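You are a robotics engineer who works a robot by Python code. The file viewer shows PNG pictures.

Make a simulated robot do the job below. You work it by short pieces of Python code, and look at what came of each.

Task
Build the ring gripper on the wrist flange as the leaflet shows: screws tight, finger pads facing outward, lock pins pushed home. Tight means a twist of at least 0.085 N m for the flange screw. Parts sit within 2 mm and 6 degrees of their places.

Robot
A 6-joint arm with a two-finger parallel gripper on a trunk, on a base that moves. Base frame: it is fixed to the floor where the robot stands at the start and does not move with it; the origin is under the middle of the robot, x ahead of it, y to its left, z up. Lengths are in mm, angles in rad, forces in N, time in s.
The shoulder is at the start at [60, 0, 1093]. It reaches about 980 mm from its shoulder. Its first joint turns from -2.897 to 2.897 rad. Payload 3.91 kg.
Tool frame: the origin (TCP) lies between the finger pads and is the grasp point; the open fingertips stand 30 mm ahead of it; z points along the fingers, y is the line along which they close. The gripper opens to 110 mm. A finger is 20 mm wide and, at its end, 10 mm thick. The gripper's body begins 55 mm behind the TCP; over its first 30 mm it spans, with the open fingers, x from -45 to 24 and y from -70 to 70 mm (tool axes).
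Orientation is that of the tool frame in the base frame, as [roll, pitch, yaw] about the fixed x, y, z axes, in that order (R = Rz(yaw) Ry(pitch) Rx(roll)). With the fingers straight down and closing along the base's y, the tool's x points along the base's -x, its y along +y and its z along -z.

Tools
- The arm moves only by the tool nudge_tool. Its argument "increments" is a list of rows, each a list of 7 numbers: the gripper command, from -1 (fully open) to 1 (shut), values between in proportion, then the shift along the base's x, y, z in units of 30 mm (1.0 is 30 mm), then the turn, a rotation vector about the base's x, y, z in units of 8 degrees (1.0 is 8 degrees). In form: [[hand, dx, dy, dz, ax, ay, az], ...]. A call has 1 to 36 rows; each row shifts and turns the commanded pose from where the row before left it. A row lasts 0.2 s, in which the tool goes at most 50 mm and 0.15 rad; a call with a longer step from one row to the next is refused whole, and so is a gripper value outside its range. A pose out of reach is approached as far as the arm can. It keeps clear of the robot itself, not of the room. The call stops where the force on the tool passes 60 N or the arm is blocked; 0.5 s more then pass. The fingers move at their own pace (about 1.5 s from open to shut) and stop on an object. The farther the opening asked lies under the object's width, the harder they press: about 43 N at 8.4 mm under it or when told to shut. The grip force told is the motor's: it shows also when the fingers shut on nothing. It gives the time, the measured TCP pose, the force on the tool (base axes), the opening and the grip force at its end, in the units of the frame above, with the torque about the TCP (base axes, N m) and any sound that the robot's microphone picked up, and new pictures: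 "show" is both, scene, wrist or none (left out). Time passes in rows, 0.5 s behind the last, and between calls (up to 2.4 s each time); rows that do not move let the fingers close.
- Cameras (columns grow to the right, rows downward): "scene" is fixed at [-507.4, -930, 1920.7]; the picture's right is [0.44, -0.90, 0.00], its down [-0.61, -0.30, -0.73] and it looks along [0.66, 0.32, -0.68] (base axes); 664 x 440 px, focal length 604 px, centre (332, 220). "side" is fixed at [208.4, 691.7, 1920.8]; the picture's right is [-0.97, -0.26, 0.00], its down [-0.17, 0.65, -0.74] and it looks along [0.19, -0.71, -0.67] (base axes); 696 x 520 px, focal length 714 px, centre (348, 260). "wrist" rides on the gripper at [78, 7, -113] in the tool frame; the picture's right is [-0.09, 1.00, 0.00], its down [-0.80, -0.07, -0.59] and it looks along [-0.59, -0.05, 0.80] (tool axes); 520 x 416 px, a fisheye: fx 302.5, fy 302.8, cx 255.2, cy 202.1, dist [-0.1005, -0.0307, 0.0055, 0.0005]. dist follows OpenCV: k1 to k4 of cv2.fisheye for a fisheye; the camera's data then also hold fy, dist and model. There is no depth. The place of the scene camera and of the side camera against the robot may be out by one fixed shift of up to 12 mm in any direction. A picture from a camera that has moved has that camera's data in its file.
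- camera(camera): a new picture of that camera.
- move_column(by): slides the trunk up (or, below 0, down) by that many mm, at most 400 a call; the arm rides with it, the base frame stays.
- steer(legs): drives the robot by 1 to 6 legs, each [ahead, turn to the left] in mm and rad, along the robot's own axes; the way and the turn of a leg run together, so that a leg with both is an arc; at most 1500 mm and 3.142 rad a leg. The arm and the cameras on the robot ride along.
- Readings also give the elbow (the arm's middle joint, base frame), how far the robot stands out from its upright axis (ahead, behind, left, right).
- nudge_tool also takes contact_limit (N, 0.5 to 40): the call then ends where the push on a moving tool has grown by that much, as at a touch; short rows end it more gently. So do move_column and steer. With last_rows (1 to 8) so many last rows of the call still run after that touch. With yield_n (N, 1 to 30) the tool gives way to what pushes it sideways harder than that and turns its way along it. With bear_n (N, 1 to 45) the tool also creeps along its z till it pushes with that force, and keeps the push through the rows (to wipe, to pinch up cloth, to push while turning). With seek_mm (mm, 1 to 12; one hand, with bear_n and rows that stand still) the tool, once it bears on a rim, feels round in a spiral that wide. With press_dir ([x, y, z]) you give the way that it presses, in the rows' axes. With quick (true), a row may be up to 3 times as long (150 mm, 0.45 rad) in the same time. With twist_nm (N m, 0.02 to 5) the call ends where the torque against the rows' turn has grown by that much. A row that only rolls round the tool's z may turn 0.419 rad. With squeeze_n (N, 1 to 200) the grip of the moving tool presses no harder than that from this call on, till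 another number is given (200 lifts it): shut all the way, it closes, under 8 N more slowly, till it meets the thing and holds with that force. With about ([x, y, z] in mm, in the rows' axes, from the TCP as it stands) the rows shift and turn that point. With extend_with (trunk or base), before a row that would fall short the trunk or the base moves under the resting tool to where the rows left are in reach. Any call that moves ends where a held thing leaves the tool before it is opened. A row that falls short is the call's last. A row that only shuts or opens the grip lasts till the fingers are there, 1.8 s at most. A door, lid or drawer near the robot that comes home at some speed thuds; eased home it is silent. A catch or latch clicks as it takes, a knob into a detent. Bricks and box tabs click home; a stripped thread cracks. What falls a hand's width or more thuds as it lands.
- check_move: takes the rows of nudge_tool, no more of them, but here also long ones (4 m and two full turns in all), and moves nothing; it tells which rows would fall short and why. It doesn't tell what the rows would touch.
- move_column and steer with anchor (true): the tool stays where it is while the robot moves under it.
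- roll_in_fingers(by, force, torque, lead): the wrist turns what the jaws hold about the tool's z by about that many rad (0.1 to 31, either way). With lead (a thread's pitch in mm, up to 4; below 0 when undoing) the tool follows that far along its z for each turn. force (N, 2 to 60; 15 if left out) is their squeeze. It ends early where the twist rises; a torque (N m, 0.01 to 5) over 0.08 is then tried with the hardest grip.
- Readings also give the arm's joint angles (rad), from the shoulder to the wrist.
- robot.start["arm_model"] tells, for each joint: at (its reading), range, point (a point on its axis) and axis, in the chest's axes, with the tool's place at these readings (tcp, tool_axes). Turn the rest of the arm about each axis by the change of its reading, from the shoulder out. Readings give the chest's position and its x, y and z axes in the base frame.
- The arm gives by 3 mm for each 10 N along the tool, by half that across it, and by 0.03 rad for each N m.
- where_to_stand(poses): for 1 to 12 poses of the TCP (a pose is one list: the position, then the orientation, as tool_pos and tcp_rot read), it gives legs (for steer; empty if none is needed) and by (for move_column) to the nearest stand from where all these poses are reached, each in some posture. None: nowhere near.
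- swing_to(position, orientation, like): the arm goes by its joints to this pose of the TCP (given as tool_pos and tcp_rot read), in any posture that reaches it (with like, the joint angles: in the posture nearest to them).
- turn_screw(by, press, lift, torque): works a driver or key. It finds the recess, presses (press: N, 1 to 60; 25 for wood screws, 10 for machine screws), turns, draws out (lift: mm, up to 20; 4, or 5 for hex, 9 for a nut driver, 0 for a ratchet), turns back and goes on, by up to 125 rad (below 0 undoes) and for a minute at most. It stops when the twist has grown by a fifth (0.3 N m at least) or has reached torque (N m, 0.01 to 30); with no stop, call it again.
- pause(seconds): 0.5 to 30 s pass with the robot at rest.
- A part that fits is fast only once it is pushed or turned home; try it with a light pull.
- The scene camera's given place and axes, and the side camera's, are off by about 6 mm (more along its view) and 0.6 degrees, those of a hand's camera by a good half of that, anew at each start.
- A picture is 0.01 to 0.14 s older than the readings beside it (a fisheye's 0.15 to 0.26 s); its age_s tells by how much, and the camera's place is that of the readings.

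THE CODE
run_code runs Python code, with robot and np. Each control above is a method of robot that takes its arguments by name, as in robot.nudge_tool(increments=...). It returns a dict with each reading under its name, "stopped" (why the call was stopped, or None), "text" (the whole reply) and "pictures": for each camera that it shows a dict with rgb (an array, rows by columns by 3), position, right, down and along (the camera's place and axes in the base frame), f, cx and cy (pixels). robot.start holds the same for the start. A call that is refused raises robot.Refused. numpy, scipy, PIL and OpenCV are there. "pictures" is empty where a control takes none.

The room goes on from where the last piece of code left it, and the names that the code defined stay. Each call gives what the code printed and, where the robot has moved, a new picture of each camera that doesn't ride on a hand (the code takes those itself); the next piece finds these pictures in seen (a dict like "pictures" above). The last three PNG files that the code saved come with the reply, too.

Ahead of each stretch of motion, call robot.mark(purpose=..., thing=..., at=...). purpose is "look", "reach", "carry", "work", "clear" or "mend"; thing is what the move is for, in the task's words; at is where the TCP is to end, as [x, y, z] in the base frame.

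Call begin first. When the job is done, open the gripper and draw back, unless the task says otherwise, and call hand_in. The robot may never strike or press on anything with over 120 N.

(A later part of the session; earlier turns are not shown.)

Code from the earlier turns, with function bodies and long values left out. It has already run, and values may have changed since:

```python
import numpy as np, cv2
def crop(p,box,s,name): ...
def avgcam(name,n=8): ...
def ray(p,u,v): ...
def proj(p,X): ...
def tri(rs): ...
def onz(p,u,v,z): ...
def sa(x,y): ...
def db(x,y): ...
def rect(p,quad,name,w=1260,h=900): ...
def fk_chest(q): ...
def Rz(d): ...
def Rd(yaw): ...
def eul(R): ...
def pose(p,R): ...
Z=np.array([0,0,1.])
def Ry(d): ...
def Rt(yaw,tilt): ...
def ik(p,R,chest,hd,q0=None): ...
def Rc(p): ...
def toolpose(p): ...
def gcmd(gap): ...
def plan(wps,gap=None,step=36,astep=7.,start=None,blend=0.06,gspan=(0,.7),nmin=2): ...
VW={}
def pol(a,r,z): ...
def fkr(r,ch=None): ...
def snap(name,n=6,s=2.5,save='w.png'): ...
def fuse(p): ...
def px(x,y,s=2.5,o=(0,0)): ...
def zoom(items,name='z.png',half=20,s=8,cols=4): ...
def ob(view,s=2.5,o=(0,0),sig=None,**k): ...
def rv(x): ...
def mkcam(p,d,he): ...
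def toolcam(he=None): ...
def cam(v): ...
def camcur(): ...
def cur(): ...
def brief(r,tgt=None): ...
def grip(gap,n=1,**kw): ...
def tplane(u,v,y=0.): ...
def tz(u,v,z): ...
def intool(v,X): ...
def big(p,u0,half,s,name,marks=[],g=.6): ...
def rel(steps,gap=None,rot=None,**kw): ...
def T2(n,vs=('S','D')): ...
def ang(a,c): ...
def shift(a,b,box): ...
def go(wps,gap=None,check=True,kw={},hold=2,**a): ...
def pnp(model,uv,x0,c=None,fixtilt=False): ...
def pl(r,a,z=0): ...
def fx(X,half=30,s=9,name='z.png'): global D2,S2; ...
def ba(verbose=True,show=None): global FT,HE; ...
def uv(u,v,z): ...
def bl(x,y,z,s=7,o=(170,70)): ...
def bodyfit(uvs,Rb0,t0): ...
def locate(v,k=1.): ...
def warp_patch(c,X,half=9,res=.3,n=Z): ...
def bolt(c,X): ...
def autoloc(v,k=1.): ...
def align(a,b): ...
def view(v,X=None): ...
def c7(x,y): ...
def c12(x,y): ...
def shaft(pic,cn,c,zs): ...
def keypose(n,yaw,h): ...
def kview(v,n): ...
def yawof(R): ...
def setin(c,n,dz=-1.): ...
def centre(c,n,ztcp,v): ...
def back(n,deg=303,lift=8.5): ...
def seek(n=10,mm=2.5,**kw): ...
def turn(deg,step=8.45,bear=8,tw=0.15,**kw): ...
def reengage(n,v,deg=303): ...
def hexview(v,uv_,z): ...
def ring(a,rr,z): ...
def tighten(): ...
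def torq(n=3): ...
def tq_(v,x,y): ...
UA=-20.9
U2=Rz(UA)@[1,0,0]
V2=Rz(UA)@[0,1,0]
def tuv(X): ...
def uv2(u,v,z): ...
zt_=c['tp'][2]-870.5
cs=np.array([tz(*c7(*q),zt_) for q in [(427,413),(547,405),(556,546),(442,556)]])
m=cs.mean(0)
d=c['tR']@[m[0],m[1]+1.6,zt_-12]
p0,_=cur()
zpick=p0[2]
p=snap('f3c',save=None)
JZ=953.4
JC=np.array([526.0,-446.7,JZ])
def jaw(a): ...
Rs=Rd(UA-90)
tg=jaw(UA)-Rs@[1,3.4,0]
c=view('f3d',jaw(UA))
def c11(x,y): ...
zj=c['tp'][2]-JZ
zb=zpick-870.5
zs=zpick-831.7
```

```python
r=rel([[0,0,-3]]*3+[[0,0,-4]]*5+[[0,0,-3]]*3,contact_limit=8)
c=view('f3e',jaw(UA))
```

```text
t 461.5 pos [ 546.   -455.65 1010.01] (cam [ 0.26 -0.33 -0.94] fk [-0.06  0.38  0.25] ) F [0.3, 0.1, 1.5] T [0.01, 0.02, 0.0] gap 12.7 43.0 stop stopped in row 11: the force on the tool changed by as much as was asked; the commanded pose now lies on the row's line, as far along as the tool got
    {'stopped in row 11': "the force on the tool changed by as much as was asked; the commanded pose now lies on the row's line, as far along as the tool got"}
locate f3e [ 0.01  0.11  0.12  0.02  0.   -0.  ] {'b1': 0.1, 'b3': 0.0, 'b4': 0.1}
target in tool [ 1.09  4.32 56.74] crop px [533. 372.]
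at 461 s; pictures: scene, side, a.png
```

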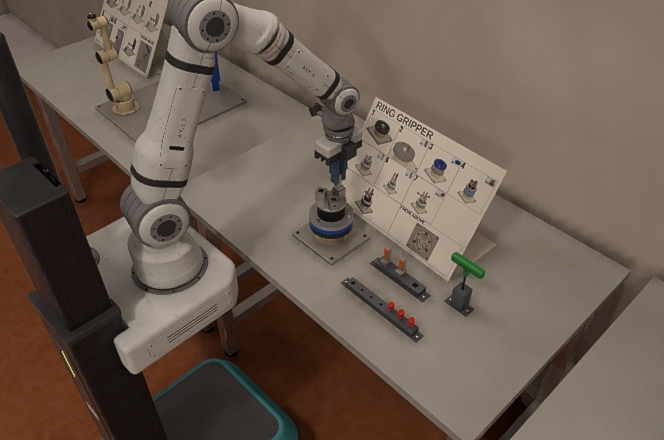

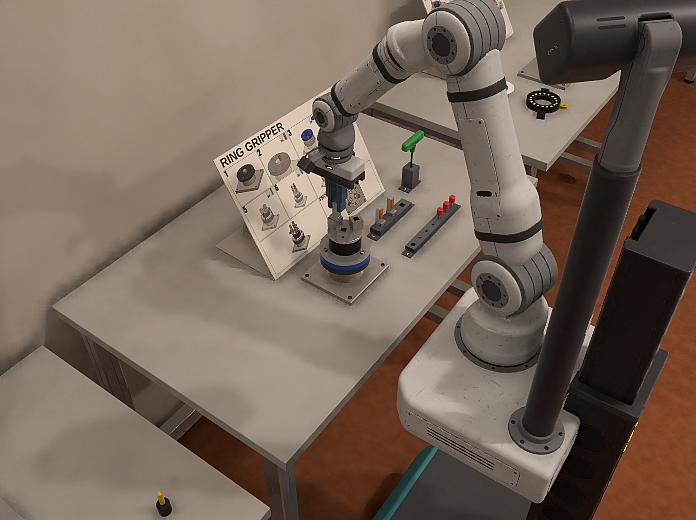

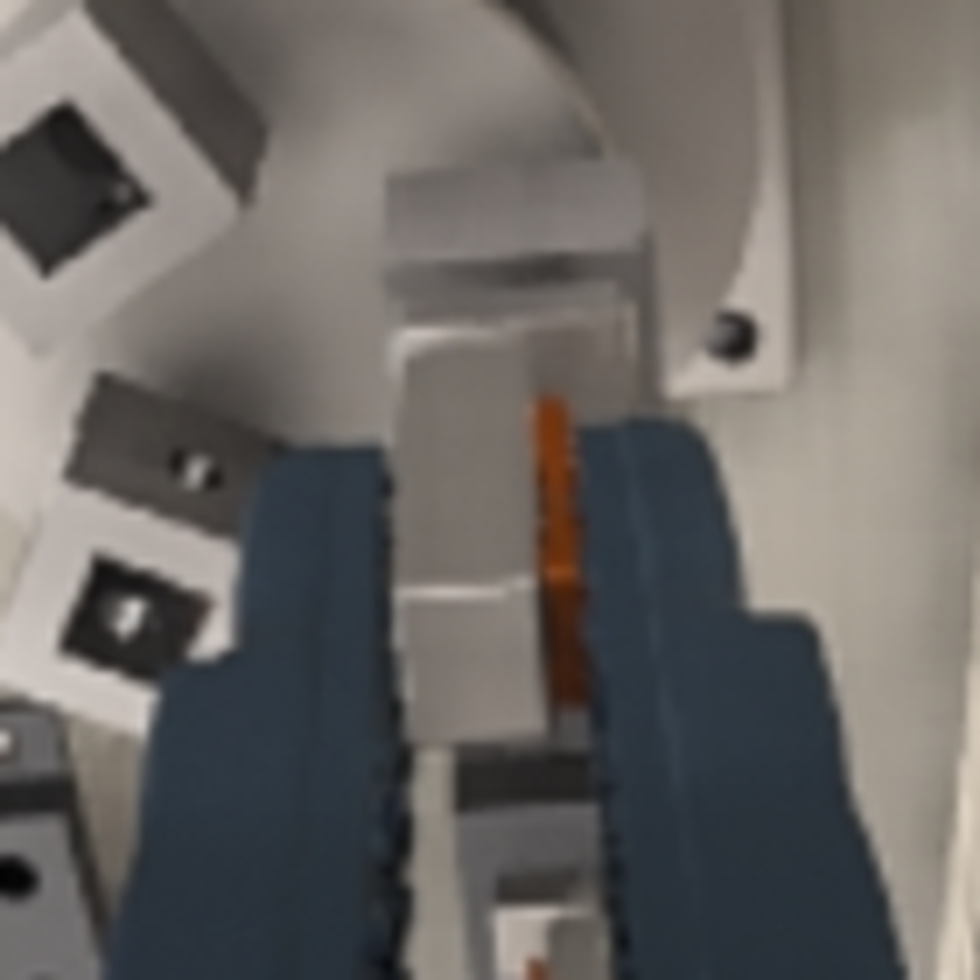

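```python
robot.mark(purpose='clear',thing='gripper finger',at=[546,-456,1040])
r=grip(27);p0,_=cur()
Rs=Rd(UA-90);tg=uv2(675.3,-449.7,908)
robot.mark(purpose='reach',thing='gripper finger',at=[tg[0],tg[1],882])
r=go([(p0+22*Z-6*V2,None),(p0+24*Z-70*V2,Rs),(tg+25*Z+8*V2,Rs),(tg,Rs)],step=32)
p=snap('f2a');crop(p,(190,90,330,230),7,'a.png')
```

```text
t 462.2 pos [ 546.11 -455.64 1009.79] (cam [ 0.29 -0.31 -1.03] fk [-0.18  0.37  0.42] ) F [0.4, 0.2, 0.7] T [0.0, 0.01, 0.0] gap 26.6 0.0 stop None
    {'mean force': [0.02, -0.11, 0.55]}
t 464.9 pos [ 471.24 -659.83  906.54] (cam [-0.51  0.38 -0.61] fk [0.64 0.29 0.76] ) F [-0.7, 0.0, 0.0] T [0.0, -0.01, -0.03] gap 26.6 0.1 stop None
   err [ 0.79  1.18 -1.46] [0.04 0.03 0.12] q [0.625, 0.661, 0.0, 1.836, 0.002, 0.646, 0.967] chest [115.0, -205.6, 1092.7]
    {'mean force': [0.01, 0.32, 0.14]}
at 465 s; pictures: scene, side, w.png, a.png
```

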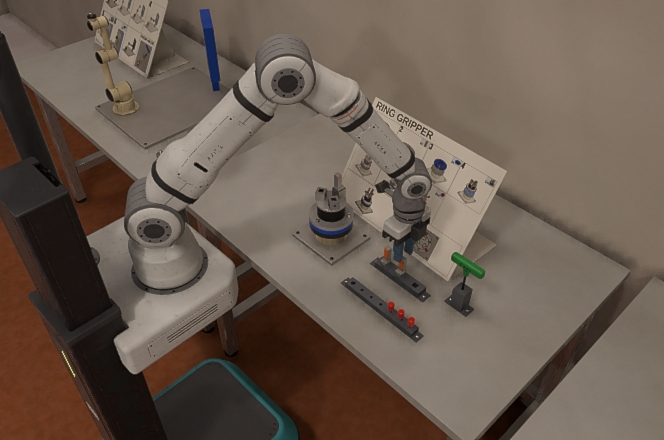

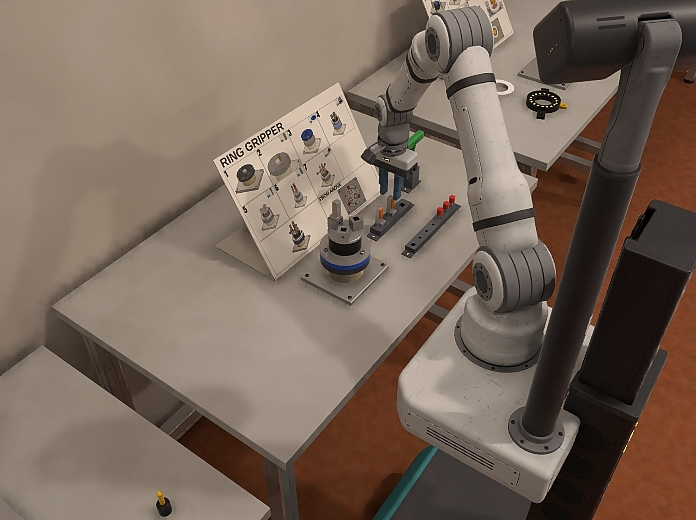

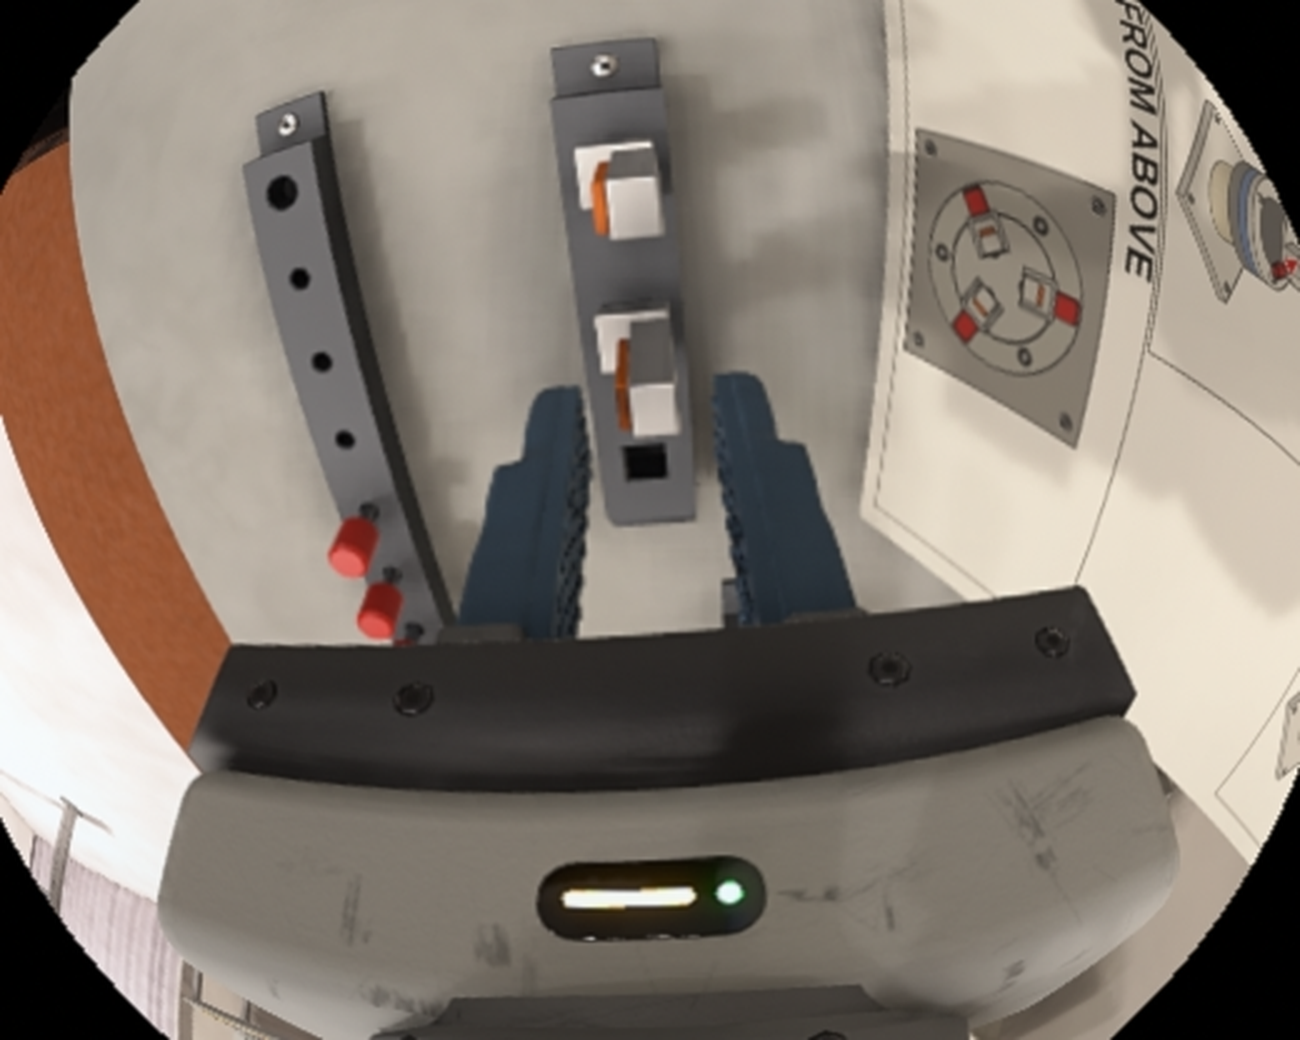

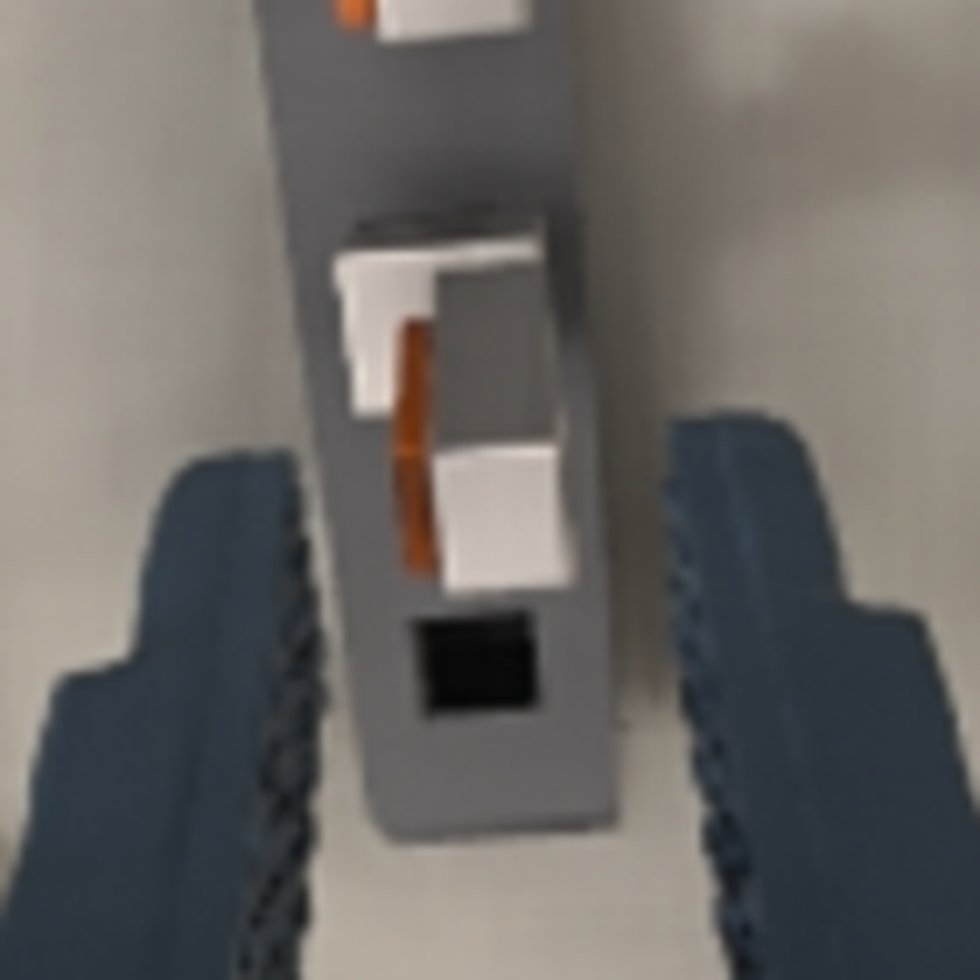

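```python
ob('f2a',r2=(603,66),r1=(287,124),BL=(930,147),TL=(1098,207),BR=(918,340),TR=(1066,422),leafBR=(861,514),p1=(347,559),p2=(375,623));c=locate('f2a')
zt_=c['tp'][2]-870.5
cs=np.array([tz(*c7(*q),zt_) for q in [(434,452),(558,443),(572,583),(446,592)]]);m=cs.mean(0);d=c['tR']@[m[0],m[1]-1.6,zt_-12];print(cs,m,d)
F1top=np.mean([onz(c,*px(*q),870.5) for q in [(607,180),(658,175),(662,235),(611,240)]],0);print(tuv(F1top))
r=rel([d*[.7,.7,.3],d*[0,0,.45],d*[0,0,.25]])
r=grip(0);p0,_=cur();zpick=p0[2]
Rs=Rd(UA-150);tg=jaw(UA+120)-Rs@[0,-3.6,0];tg[2]=1038.5
robot.mark(purpose='carry',thing='gripper finger',at=[tg[0],tg[1],1010])
r=go([(p0+[0,0,40],None),(uv2(662,-442,975),Rd(-120)),(uv2(632,-300,1055),Rd(-155)),(tg+14*Z-3*U2,Rs),(tg,Rs)],astep=8.2,step=30)
c=view('f2d',jaw(UA+120));crop(VW['f2d'],(215,85,305,175),11,'b.png')
```

```text
locate f2a [ 0.43 -0.2   0.32 -0.01  0.1   0.01] {'r2': 0.7, 'r1': 0.3, 'BL': 0.2, 'TL': 0.4, 'BR': 0.4, 'TR': 0.2, 'leafBR': 0.7, 'p1': 0.6, 'p2': 0.9}
[[ 4.4  -4.08 36.36]
 [ 4.31  5.85 36.36]
 [-8.89  6.1  36.36]
 [-8.79 -4.38 36.36]] [-2.24  0.87 36.36] [ -1.53  -1.83 -24.36]
[ 676.78 -402.32  870.5 ]
t 465.9 pos [ 470.37 -662.34  882.81] (cam [0.7  0.24 0.14] fk [-0.13 -0.09  0.57] ) F [-1.3, -0.3, 0.1] T [-0.04, 0.01, 0.0] gap 26.6 0.2 stop None
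t 466.7 pos [ 469.82 -660.69  883.  ] (cam [ 0.63  1.05 -0.8 ] fk [-0.31 -0.54  0.4 ] ) F [0.1, -1.0, 0.5] T [-0.03, -0.03, 0.04] gap 12.6 42.7 stop None
    {'mean force': [0.01, 0.16, 0.26]}
t 470.0 pos [ 522.46 -425.69 1038.63] (cam [0.47 0.2  0.13] fk [-0.32  0.31  0.6 ] ) F [0.6, -0.6, 0.1] T [-0.01, 0.0, 0.0] gap 12.6 42.8 stop None
   err [ 0.03 -1.31  0.13] [-0.14  0.14  0.01] q [0.175, 0.195, 0.0, 2.157, -0.005, 0.791, 2.47] chest [114.8, -205.6, 1092.7]
    {'mean force': [0.15, -0.29, -0.34]}
locate f2d [-0.18 -0.09  0.03 -0.    0.03  0.03] {'b1': 0.2, 'b3': 0.1, 'b4': 0.1}
target in tool [ 0.67 -5.13 85.25] crop px [430. 264.]
at 470 s; pictures: scene, side, a.png, b.png
```

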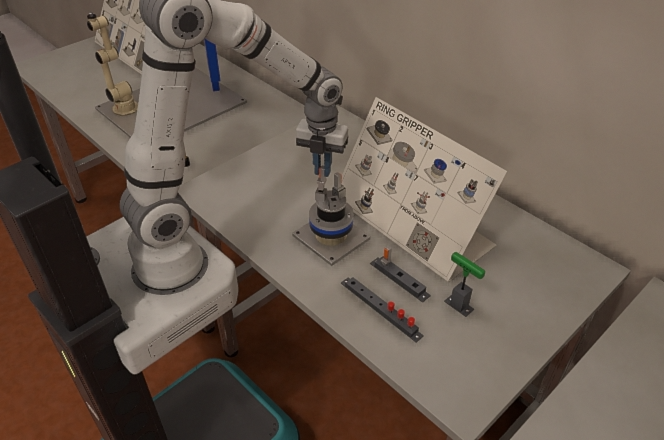

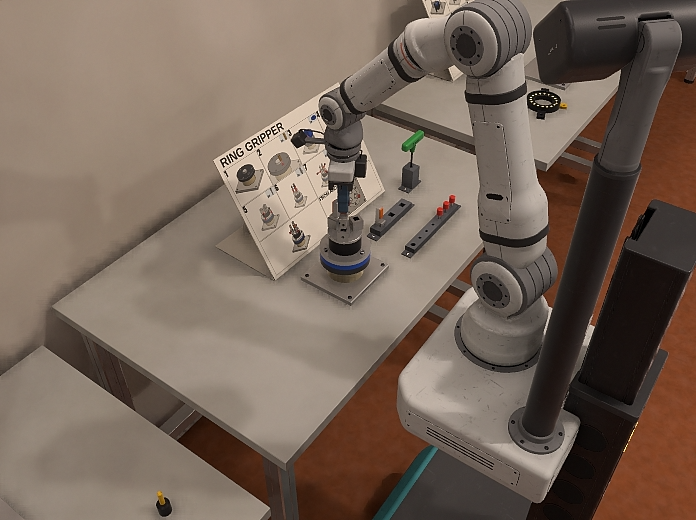

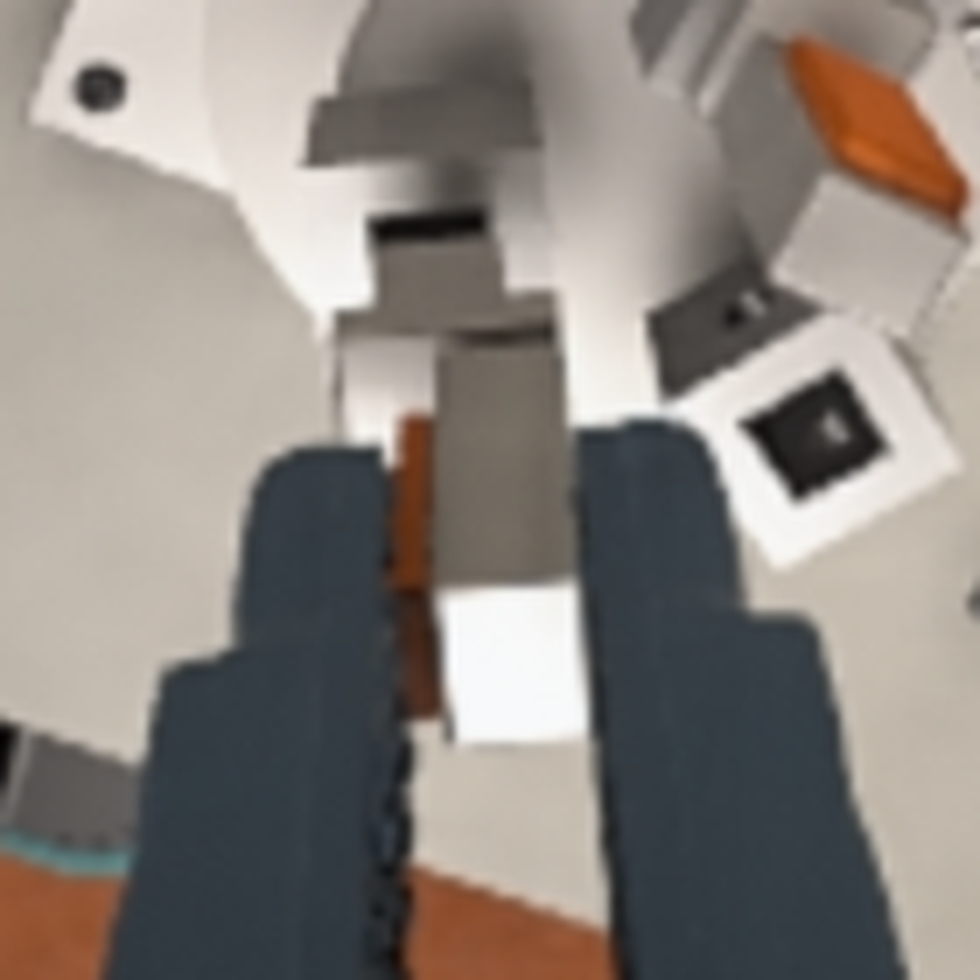

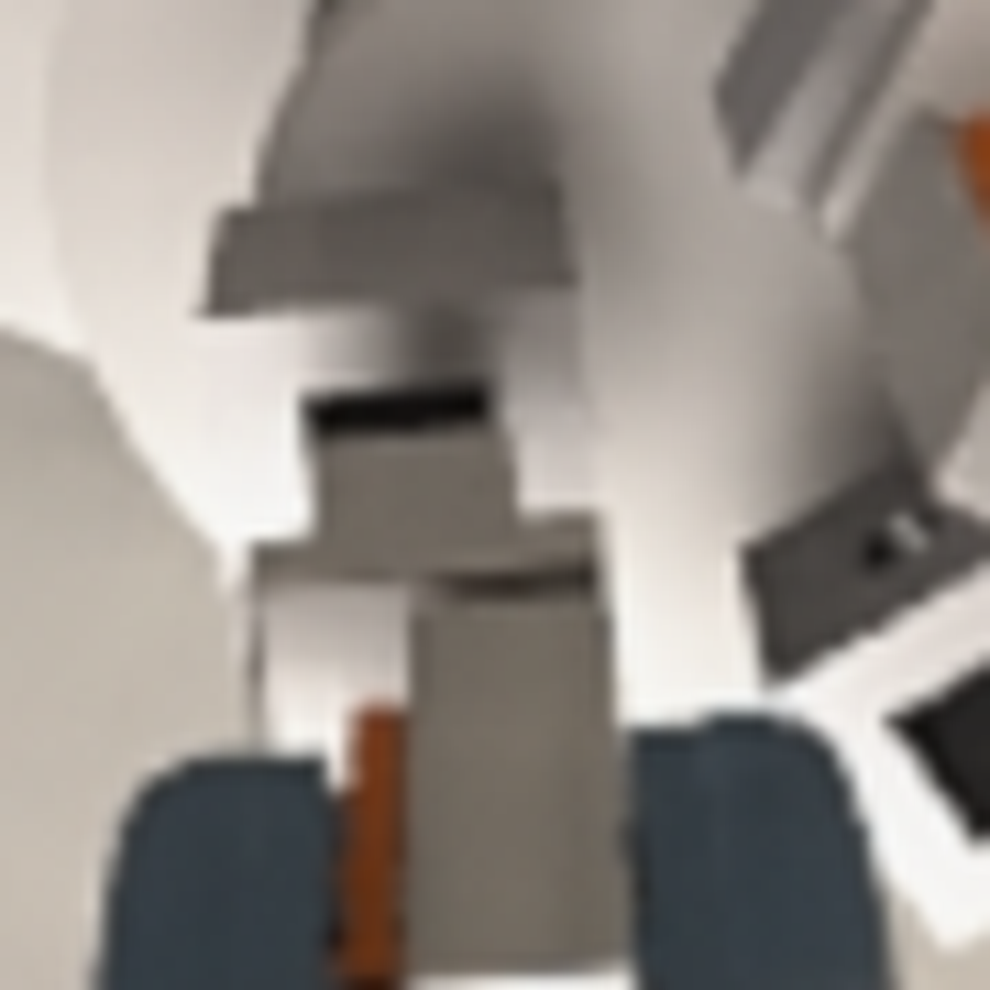

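```python
def fingerin(c,se,te,zpick):
    zj=c['tp'][2]-JZ;zt=zpick-803.6
    a=np.array([tz(*c11(*q),zj) for q in se]);b=np.array([tz(*c11(*q),zt) for q in te]);e=a.mean(0)-b.mean(0)-[.15,0,0];print(a,b,e)
    assert np.abs(e[:2]).max()<3.5
    d=c['tR']@[e[0],e[1],0]*.75
    return rel([d+[0,0,-1.5]]+[[0,0,-3]]*2+[[0,0,-4]]*5+[[0,0,-3]]*3,contact_limit=8)
r=fingerin(c,[(303,398),(492,382)],[(315,438),(508,423)],zpick)
c=view('f2e',jaw(UA+120))
```

```text
[[  6.35 -10.85  85.27]
 [  6.29   1.26  85.27]] [[ 5.8  -9.95 79.4 ]
 [ 5.66  2.1  79.4 ]] [ 0.44 -0.87  5.86]
t 472.8 pos [ 521.62 -425.43 1010.51] (cam [ 0.92 -0.6  -1.59] fk [-0.39  0.27  0.4 ] ) F [-0.2, 0.7, 0.5] T [0.01, -0.02, 0.06] gap 12.6 43.6 stop stopped in row 11: the force on the tool changed by as much as was asked; the commanded pose now lies on the row's line, as far along as the tool got
    {'stopped in row 11': "the force on the tool changed by as much as was asked; the commanded pose now lies on the row's line, as far along as the tool got"}
locate f2e [ 0.38 -0.06  0.2  -0.01 -0.05  0.03] {'b1': 0.1, 'b3': 0.1, 'b4': 0.2}
target in tool [ 0.56 -4.53 57.33] crop px [434. 382.]
at 473 s; pictures: scene, side, a.png
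```

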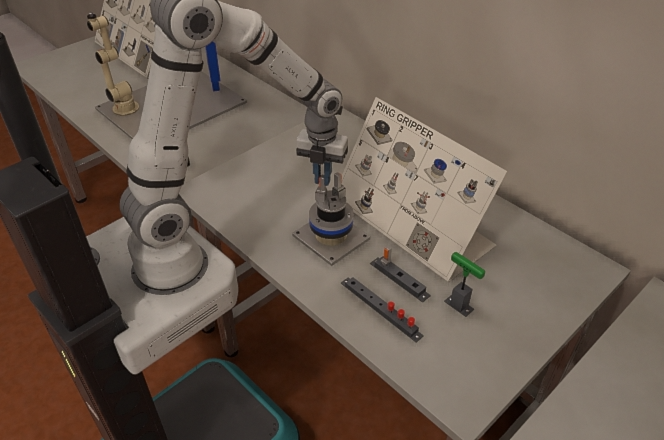

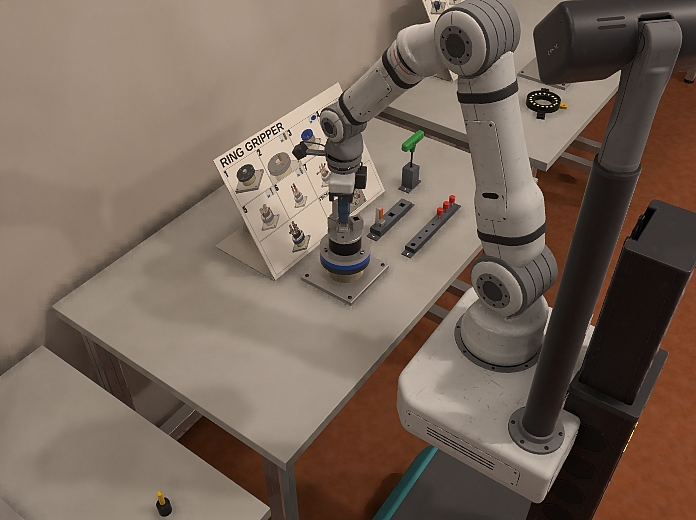

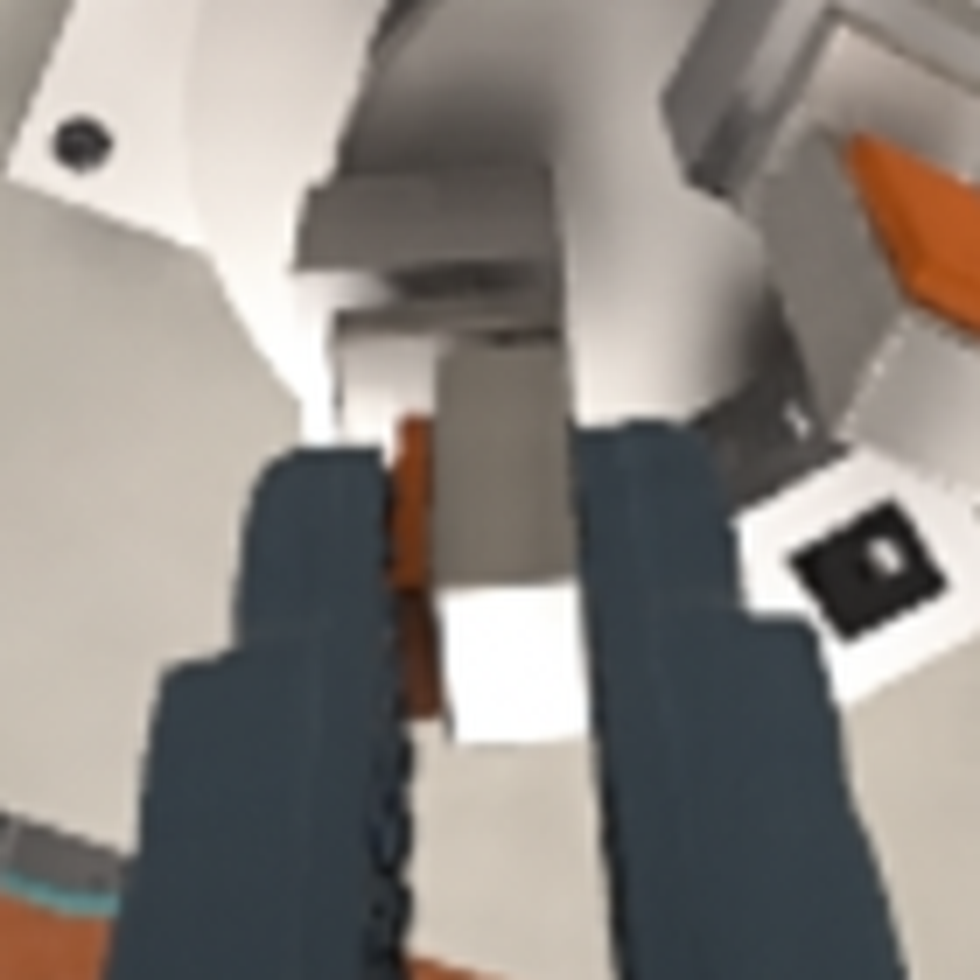

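```python
robot.mark(purpose='clear',thing='gripper finger',at=[522,-425,1040])
r=grip(23);p0,_=cur()
Rs=Rd(UA-90);tg=uv2(675.2,-402.2,908)
robot.mark(purpose='reach',thing='gripper finger',at=[tg[0],tg[1],882])
r=go([(p0+32*Z,None),(uv2(655,-300,1040),Rd(-140)),(tg+25*Z+6*V2,Rs),(tg,Rs)],step=28,gap=27,gspan=(.4,.8))
p=snap('f1a');crop(p,(190,90,330,230),7,'a.png')
```

```text
t 473.4 pos [ 521.77 -425.49 1010.32] (cam [ 0.84 -0.53 -1.68] fk [-0.18  0.13  0.6 ] ) F [-0.3, -0.1, 0.5] T [-0.02, 0.0, 0.02] gap 22.6 0.1 stop None
    {'mean force': [0.09, -0.14, 0.3]}
t 476.6 pos [ 488.74 -615.95  908.38] (cam [ 0.49  0.09 -0.94] fk [0.15 0.15 0.22] ) F [-0.4, -1.1, 1.4] T [0.0, -0.01, 0.03] gap 26.6 0.1 stop None
   err [1.44 0.65 0.38] [-0.25 -0.05 -0.27] q [0.546, 0.616, 0.0, 1.925, -0.005, 0.597, 1.058] chest [114.9, -205.5, 1092.7]
    {'mean force': [0.21, -0.08, -0.73]}
at 477 s; pictures: scene, side, w.png, a.png
```

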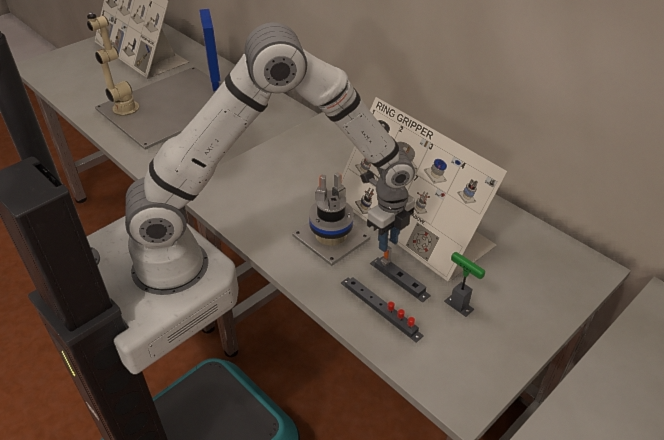

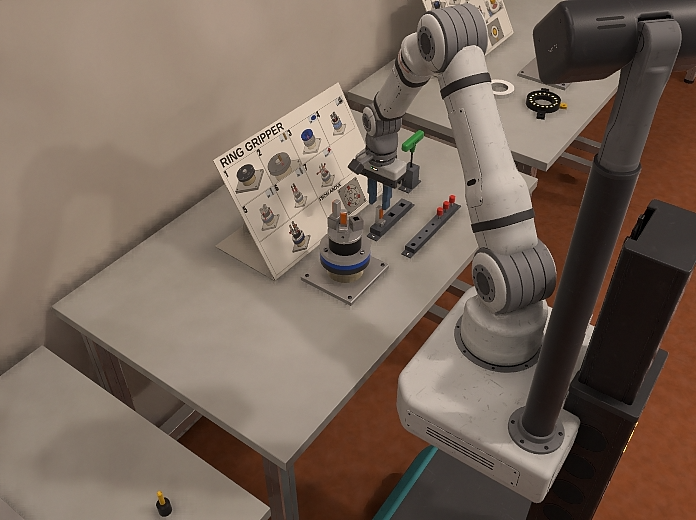

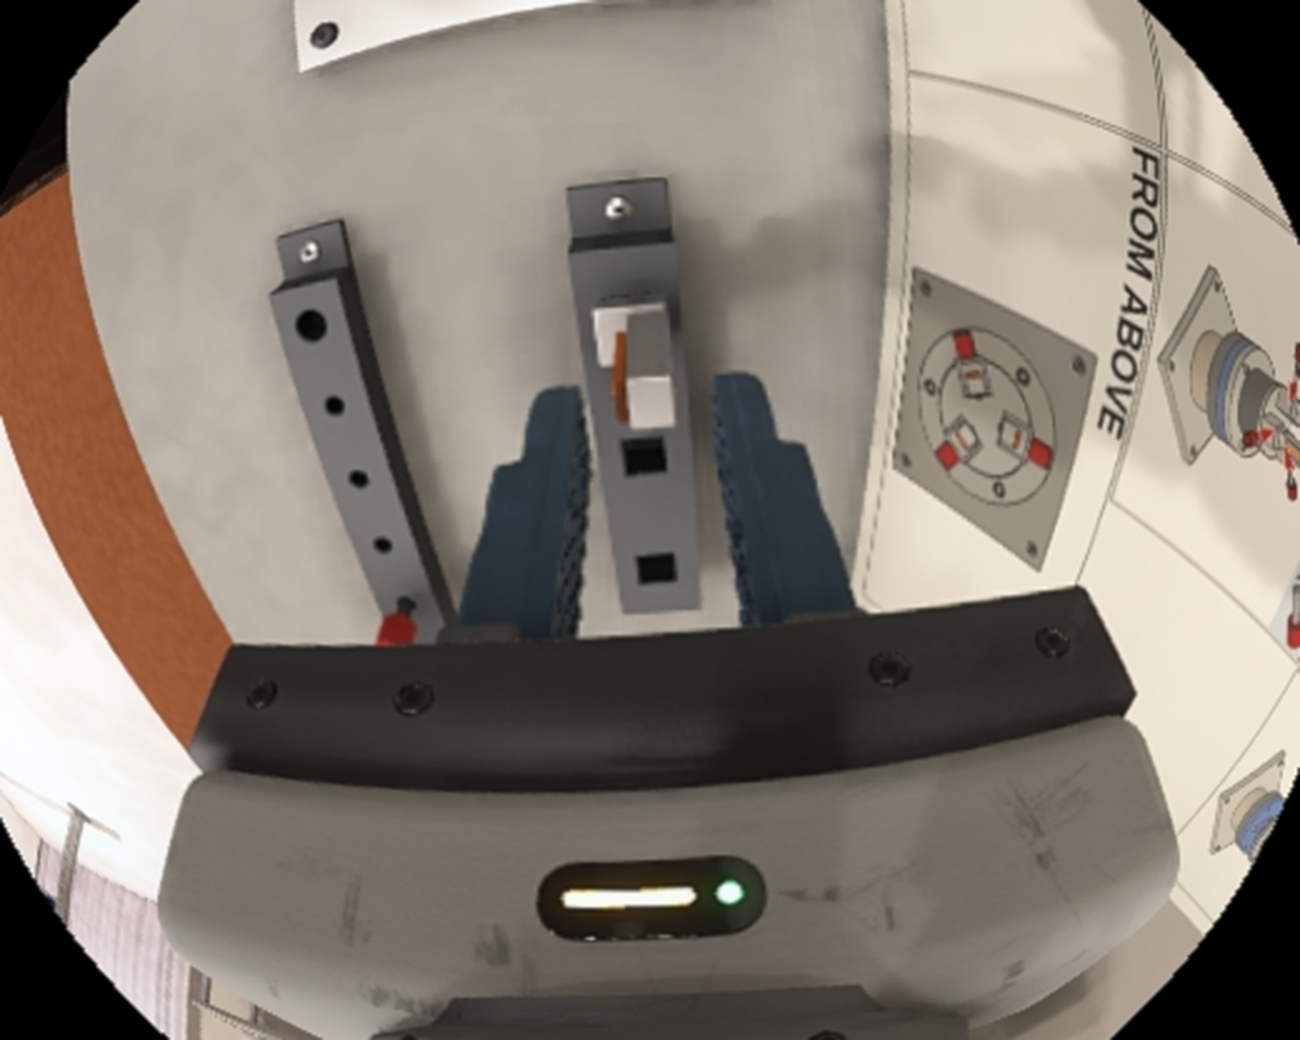

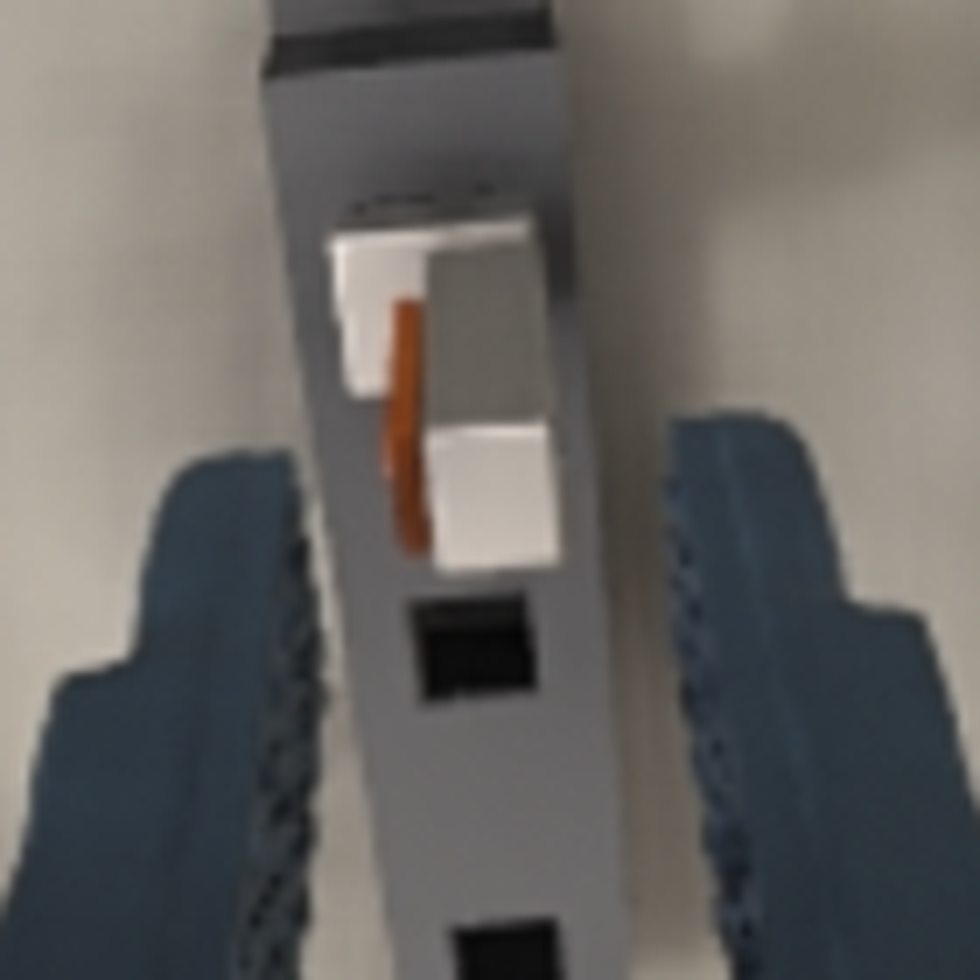

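```python
ob('f1a',r2=(617,209),r1=(309,251),b2=(323,35),BL=(925,287),TL=(1079,364),BR=(906,459),TR=(1032,549),mb=(908,74));c=locate('f1a')
zt_=c['tp'][2]-870.5
cs=np.array([tz(*c7(*q),zt_) for q in [(425,430),(546,422),(559,564),(437,572)]]);m=cs.mean(0);d=c['tR']@[m[0],m[1]-1.6,zt_-12];print(cs,m,d)
r=rel([d*[.7,.7,.3],d*[0,0,.45],d*[0,0,.25]])
r=grip(0);p0,_=cur();zpick=p0[2]
Rs=Rd(UA-30);tg=jaw(UA-120)-Rs@[0,-3.8,0];tg[2]=1038.5
robot.mark(purpose='carry',thing='gripper finger',at=[tg[0],tg[1],1010])
r=go([(p0+[0,0,45],None),(uv2(650,-330,1045),Rd(-72)),(tg+14*Z-5*V2,Rs),(tg,Rs)],astep=8.2,step=30)
c=view('f1d',jaw(UA-120));crop(VW['f1d'],(215,85,305,175),11,'b.png')
```

```text
locate f1a [-0.4  -0.32 -0.44 -0.01  0.   -0.06] {'r2': 0.4, 'r1': 0.3, 'b2': 0.3, 'BL': 0.4, 'TL': 0.2, 'BR': 0.8, 'TR': 0.2, 'mb': 1.1}
[[ 5.91 -4.66 37.44]
 [ 5.73  5.03 37.44]
 [-7.6   5.16 37.44]
 [-7.43 -5.   37.44]] [-0.85  0.13 37.44] [ -1.65  -0.37 -25.44]
t 477.5 pos [ 485.68 -615.93  883.11] (cam [ 0.06  1.35 -1.02] fk [-0.08 -0.78  1.03] ) F [0.0, -0.1, -0.2] T [0.05, 0.02, 0.01] gap 26.6 0.0 stop None
t 478.3 pos [ 486.28 -616.57  883.53] (cam [ 0.23  0.4  -0.17] fk [-0.15 -0.27  0.61] ) F [1.9, -0.9, 0.1] T [-0.03, -0.04, -0.02] gap 13.0 43.5 stop None
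    {'mean force': [0.43, -0.62, 0.15]}
t 481.1 pos [ 508.47 -462.04 1037.68] (cam [-0.61  0.48  0.07] fk [ 0.99 -0.02  0.21] ) F [1.1, -0.7, -0.2] T [0.01, -0.01, -0.02] gap 13.0 42.8 stop None
   err [-0.14 -1.22 -0.82] [-0.3   0.09  0.21] q [0.267, 0.213, 0.0, 2.136, -0.007, 0.789, 0.281] chest [115.0, -205.7, 1092.7]
    {'mean force': [0.39, 0.15, -0.43]}
locate f1d [-0.12  0.3  -0.08  0.05  0.01  0.02] {'b1': 0.2, 'b2': 0.2, 'b4': 0.1}
target in tool [ 0.76 -2.66 84.22] crop px [454. 265.]
at 481 s; pictures: scene, side, a.png, b.png
```

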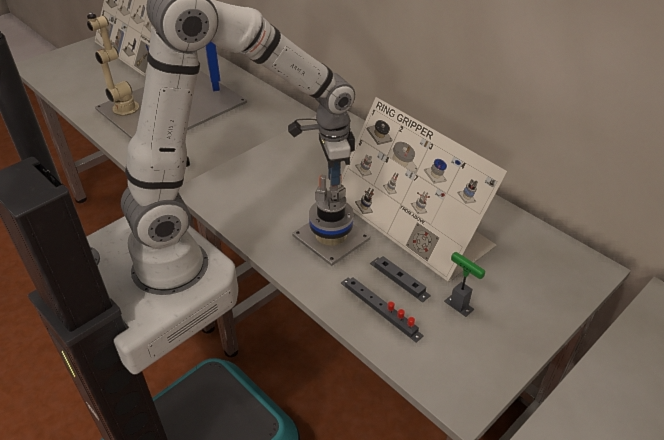

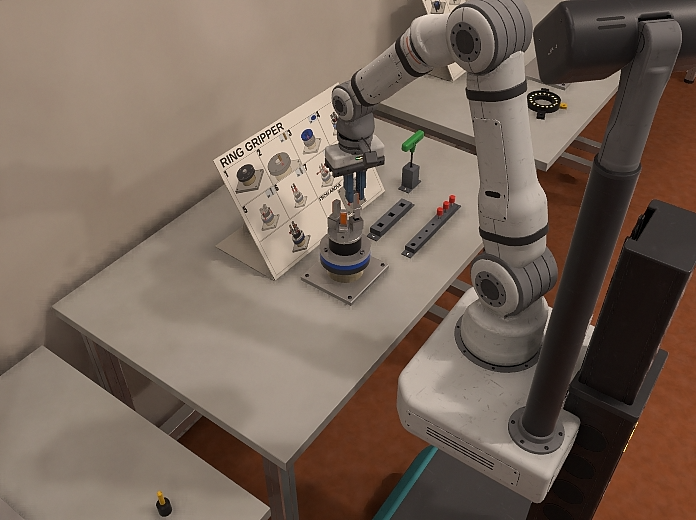

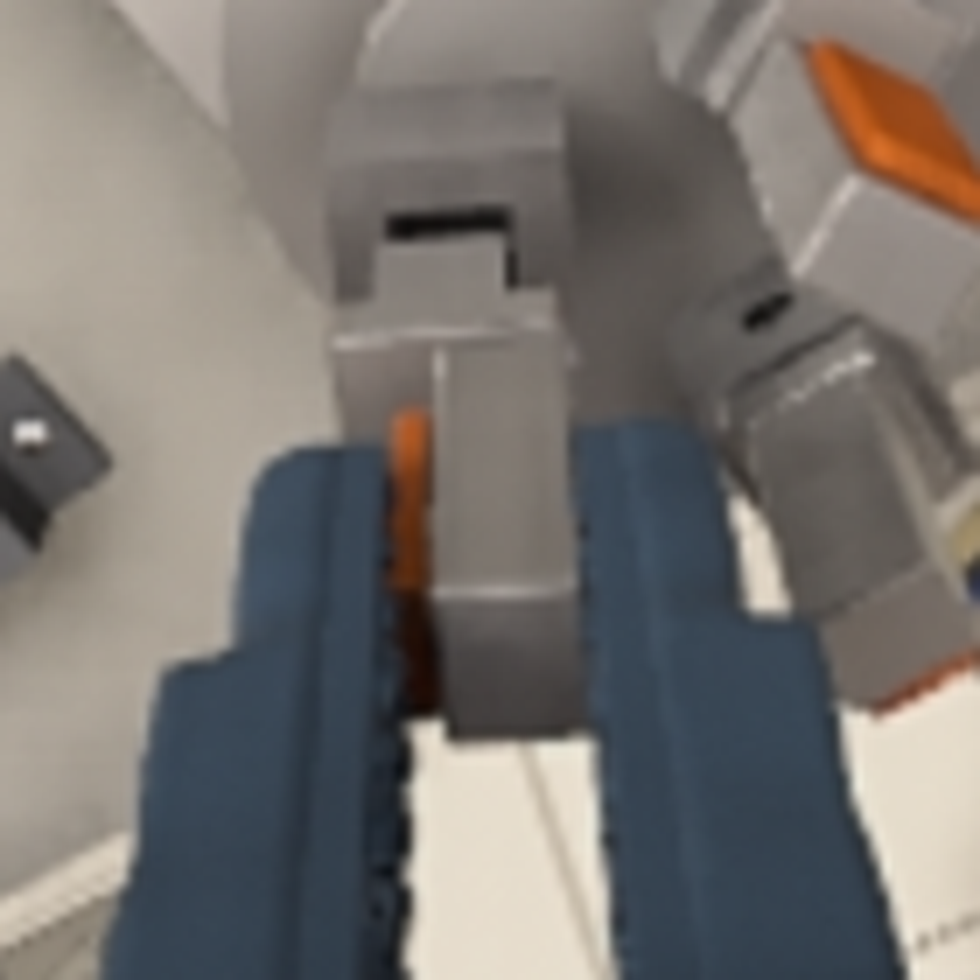

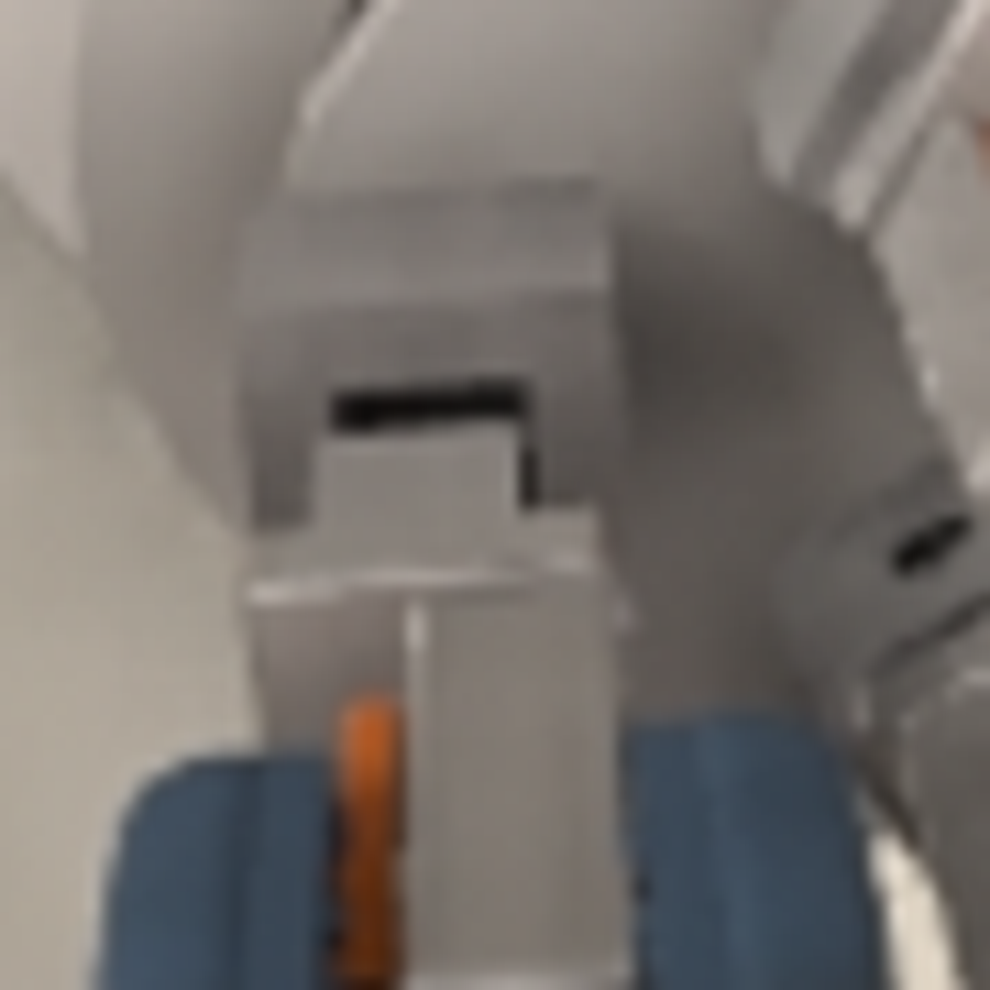

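```python
r=fingerin(c,[(332,396),(528,380)],[(317,437),(515,421)],zpick); c=view('f1e',jaw(UA-120))
```

```text
[[ 6.71 -8.92 84.21]
 [ 6.64  3.56 84.21]] [[ 5.64 -9.86 79.93]
 [ 5.55  2.54 79.93]] [0.93 0.98 4.27]
t 483.7 pos [ 509.18 -460.92 1010.58] (cam [-0.61  0.32 -0.81] fk [ 0.7  -0.24  0.59] ) F [0.8, -0.2, 1.2] T [-0.04, 0.01, -0.01] gap 13.0 42.8 stop stopped in row 10: the force on the tool changed by as much as was asked; the commanded pose now lies on the row's line, as far along as the tool got
    {'stopped in row 10': "the force on the tool changed by as much as was asked; the commanded pose now lies on the row's line, as far along as the tool got"}
locate f1e [ 0.01  0.26 -0.01  0.04 -0.01  0.02] {'b1': 0.1, 'b2': 0.1, 'b4': 0.1}
target in tool [ 0.44 -4.07 57.2 ] crop px [440. 384.]
at 484 s; pictures: scene, side, a.png
```

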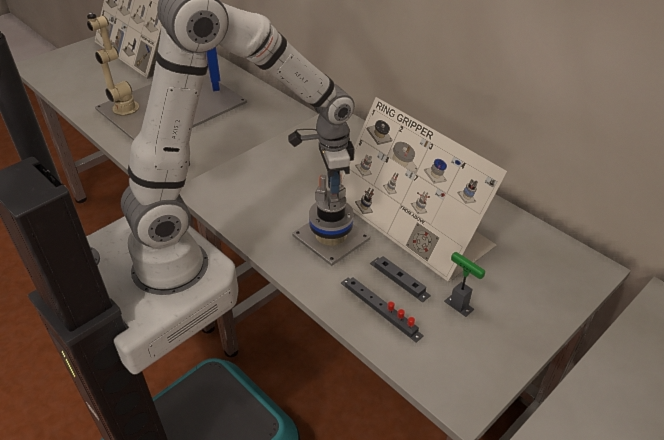

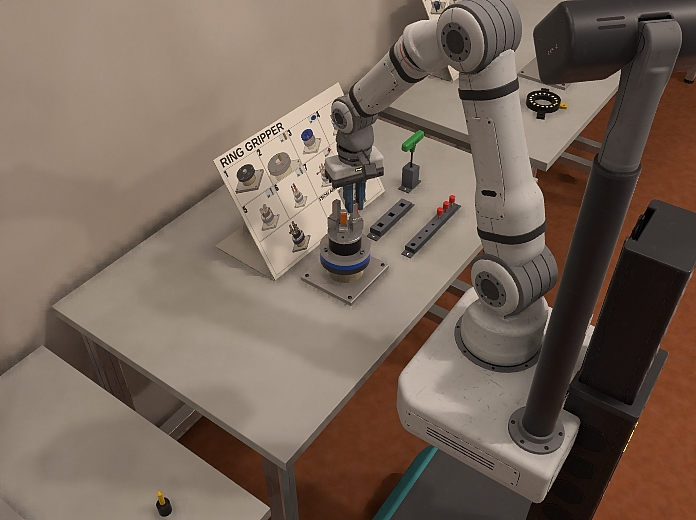

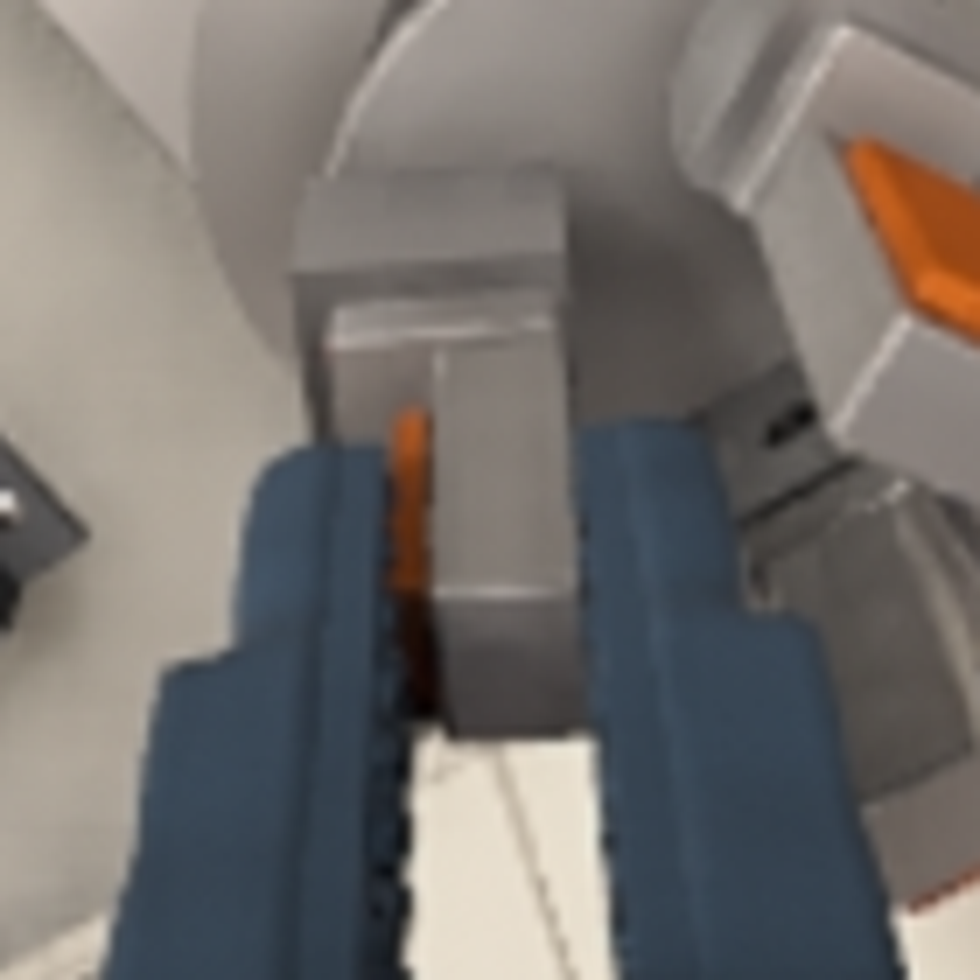

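```python
p=VW['leaf'];crop(p,(0,0,520,416),2.5,'w.png')
S2=avgcam('scene');crop(S2,(345,90,510,280),6,'z.png')
```

```text
at 484 s; pictures: w.png, z.png
```

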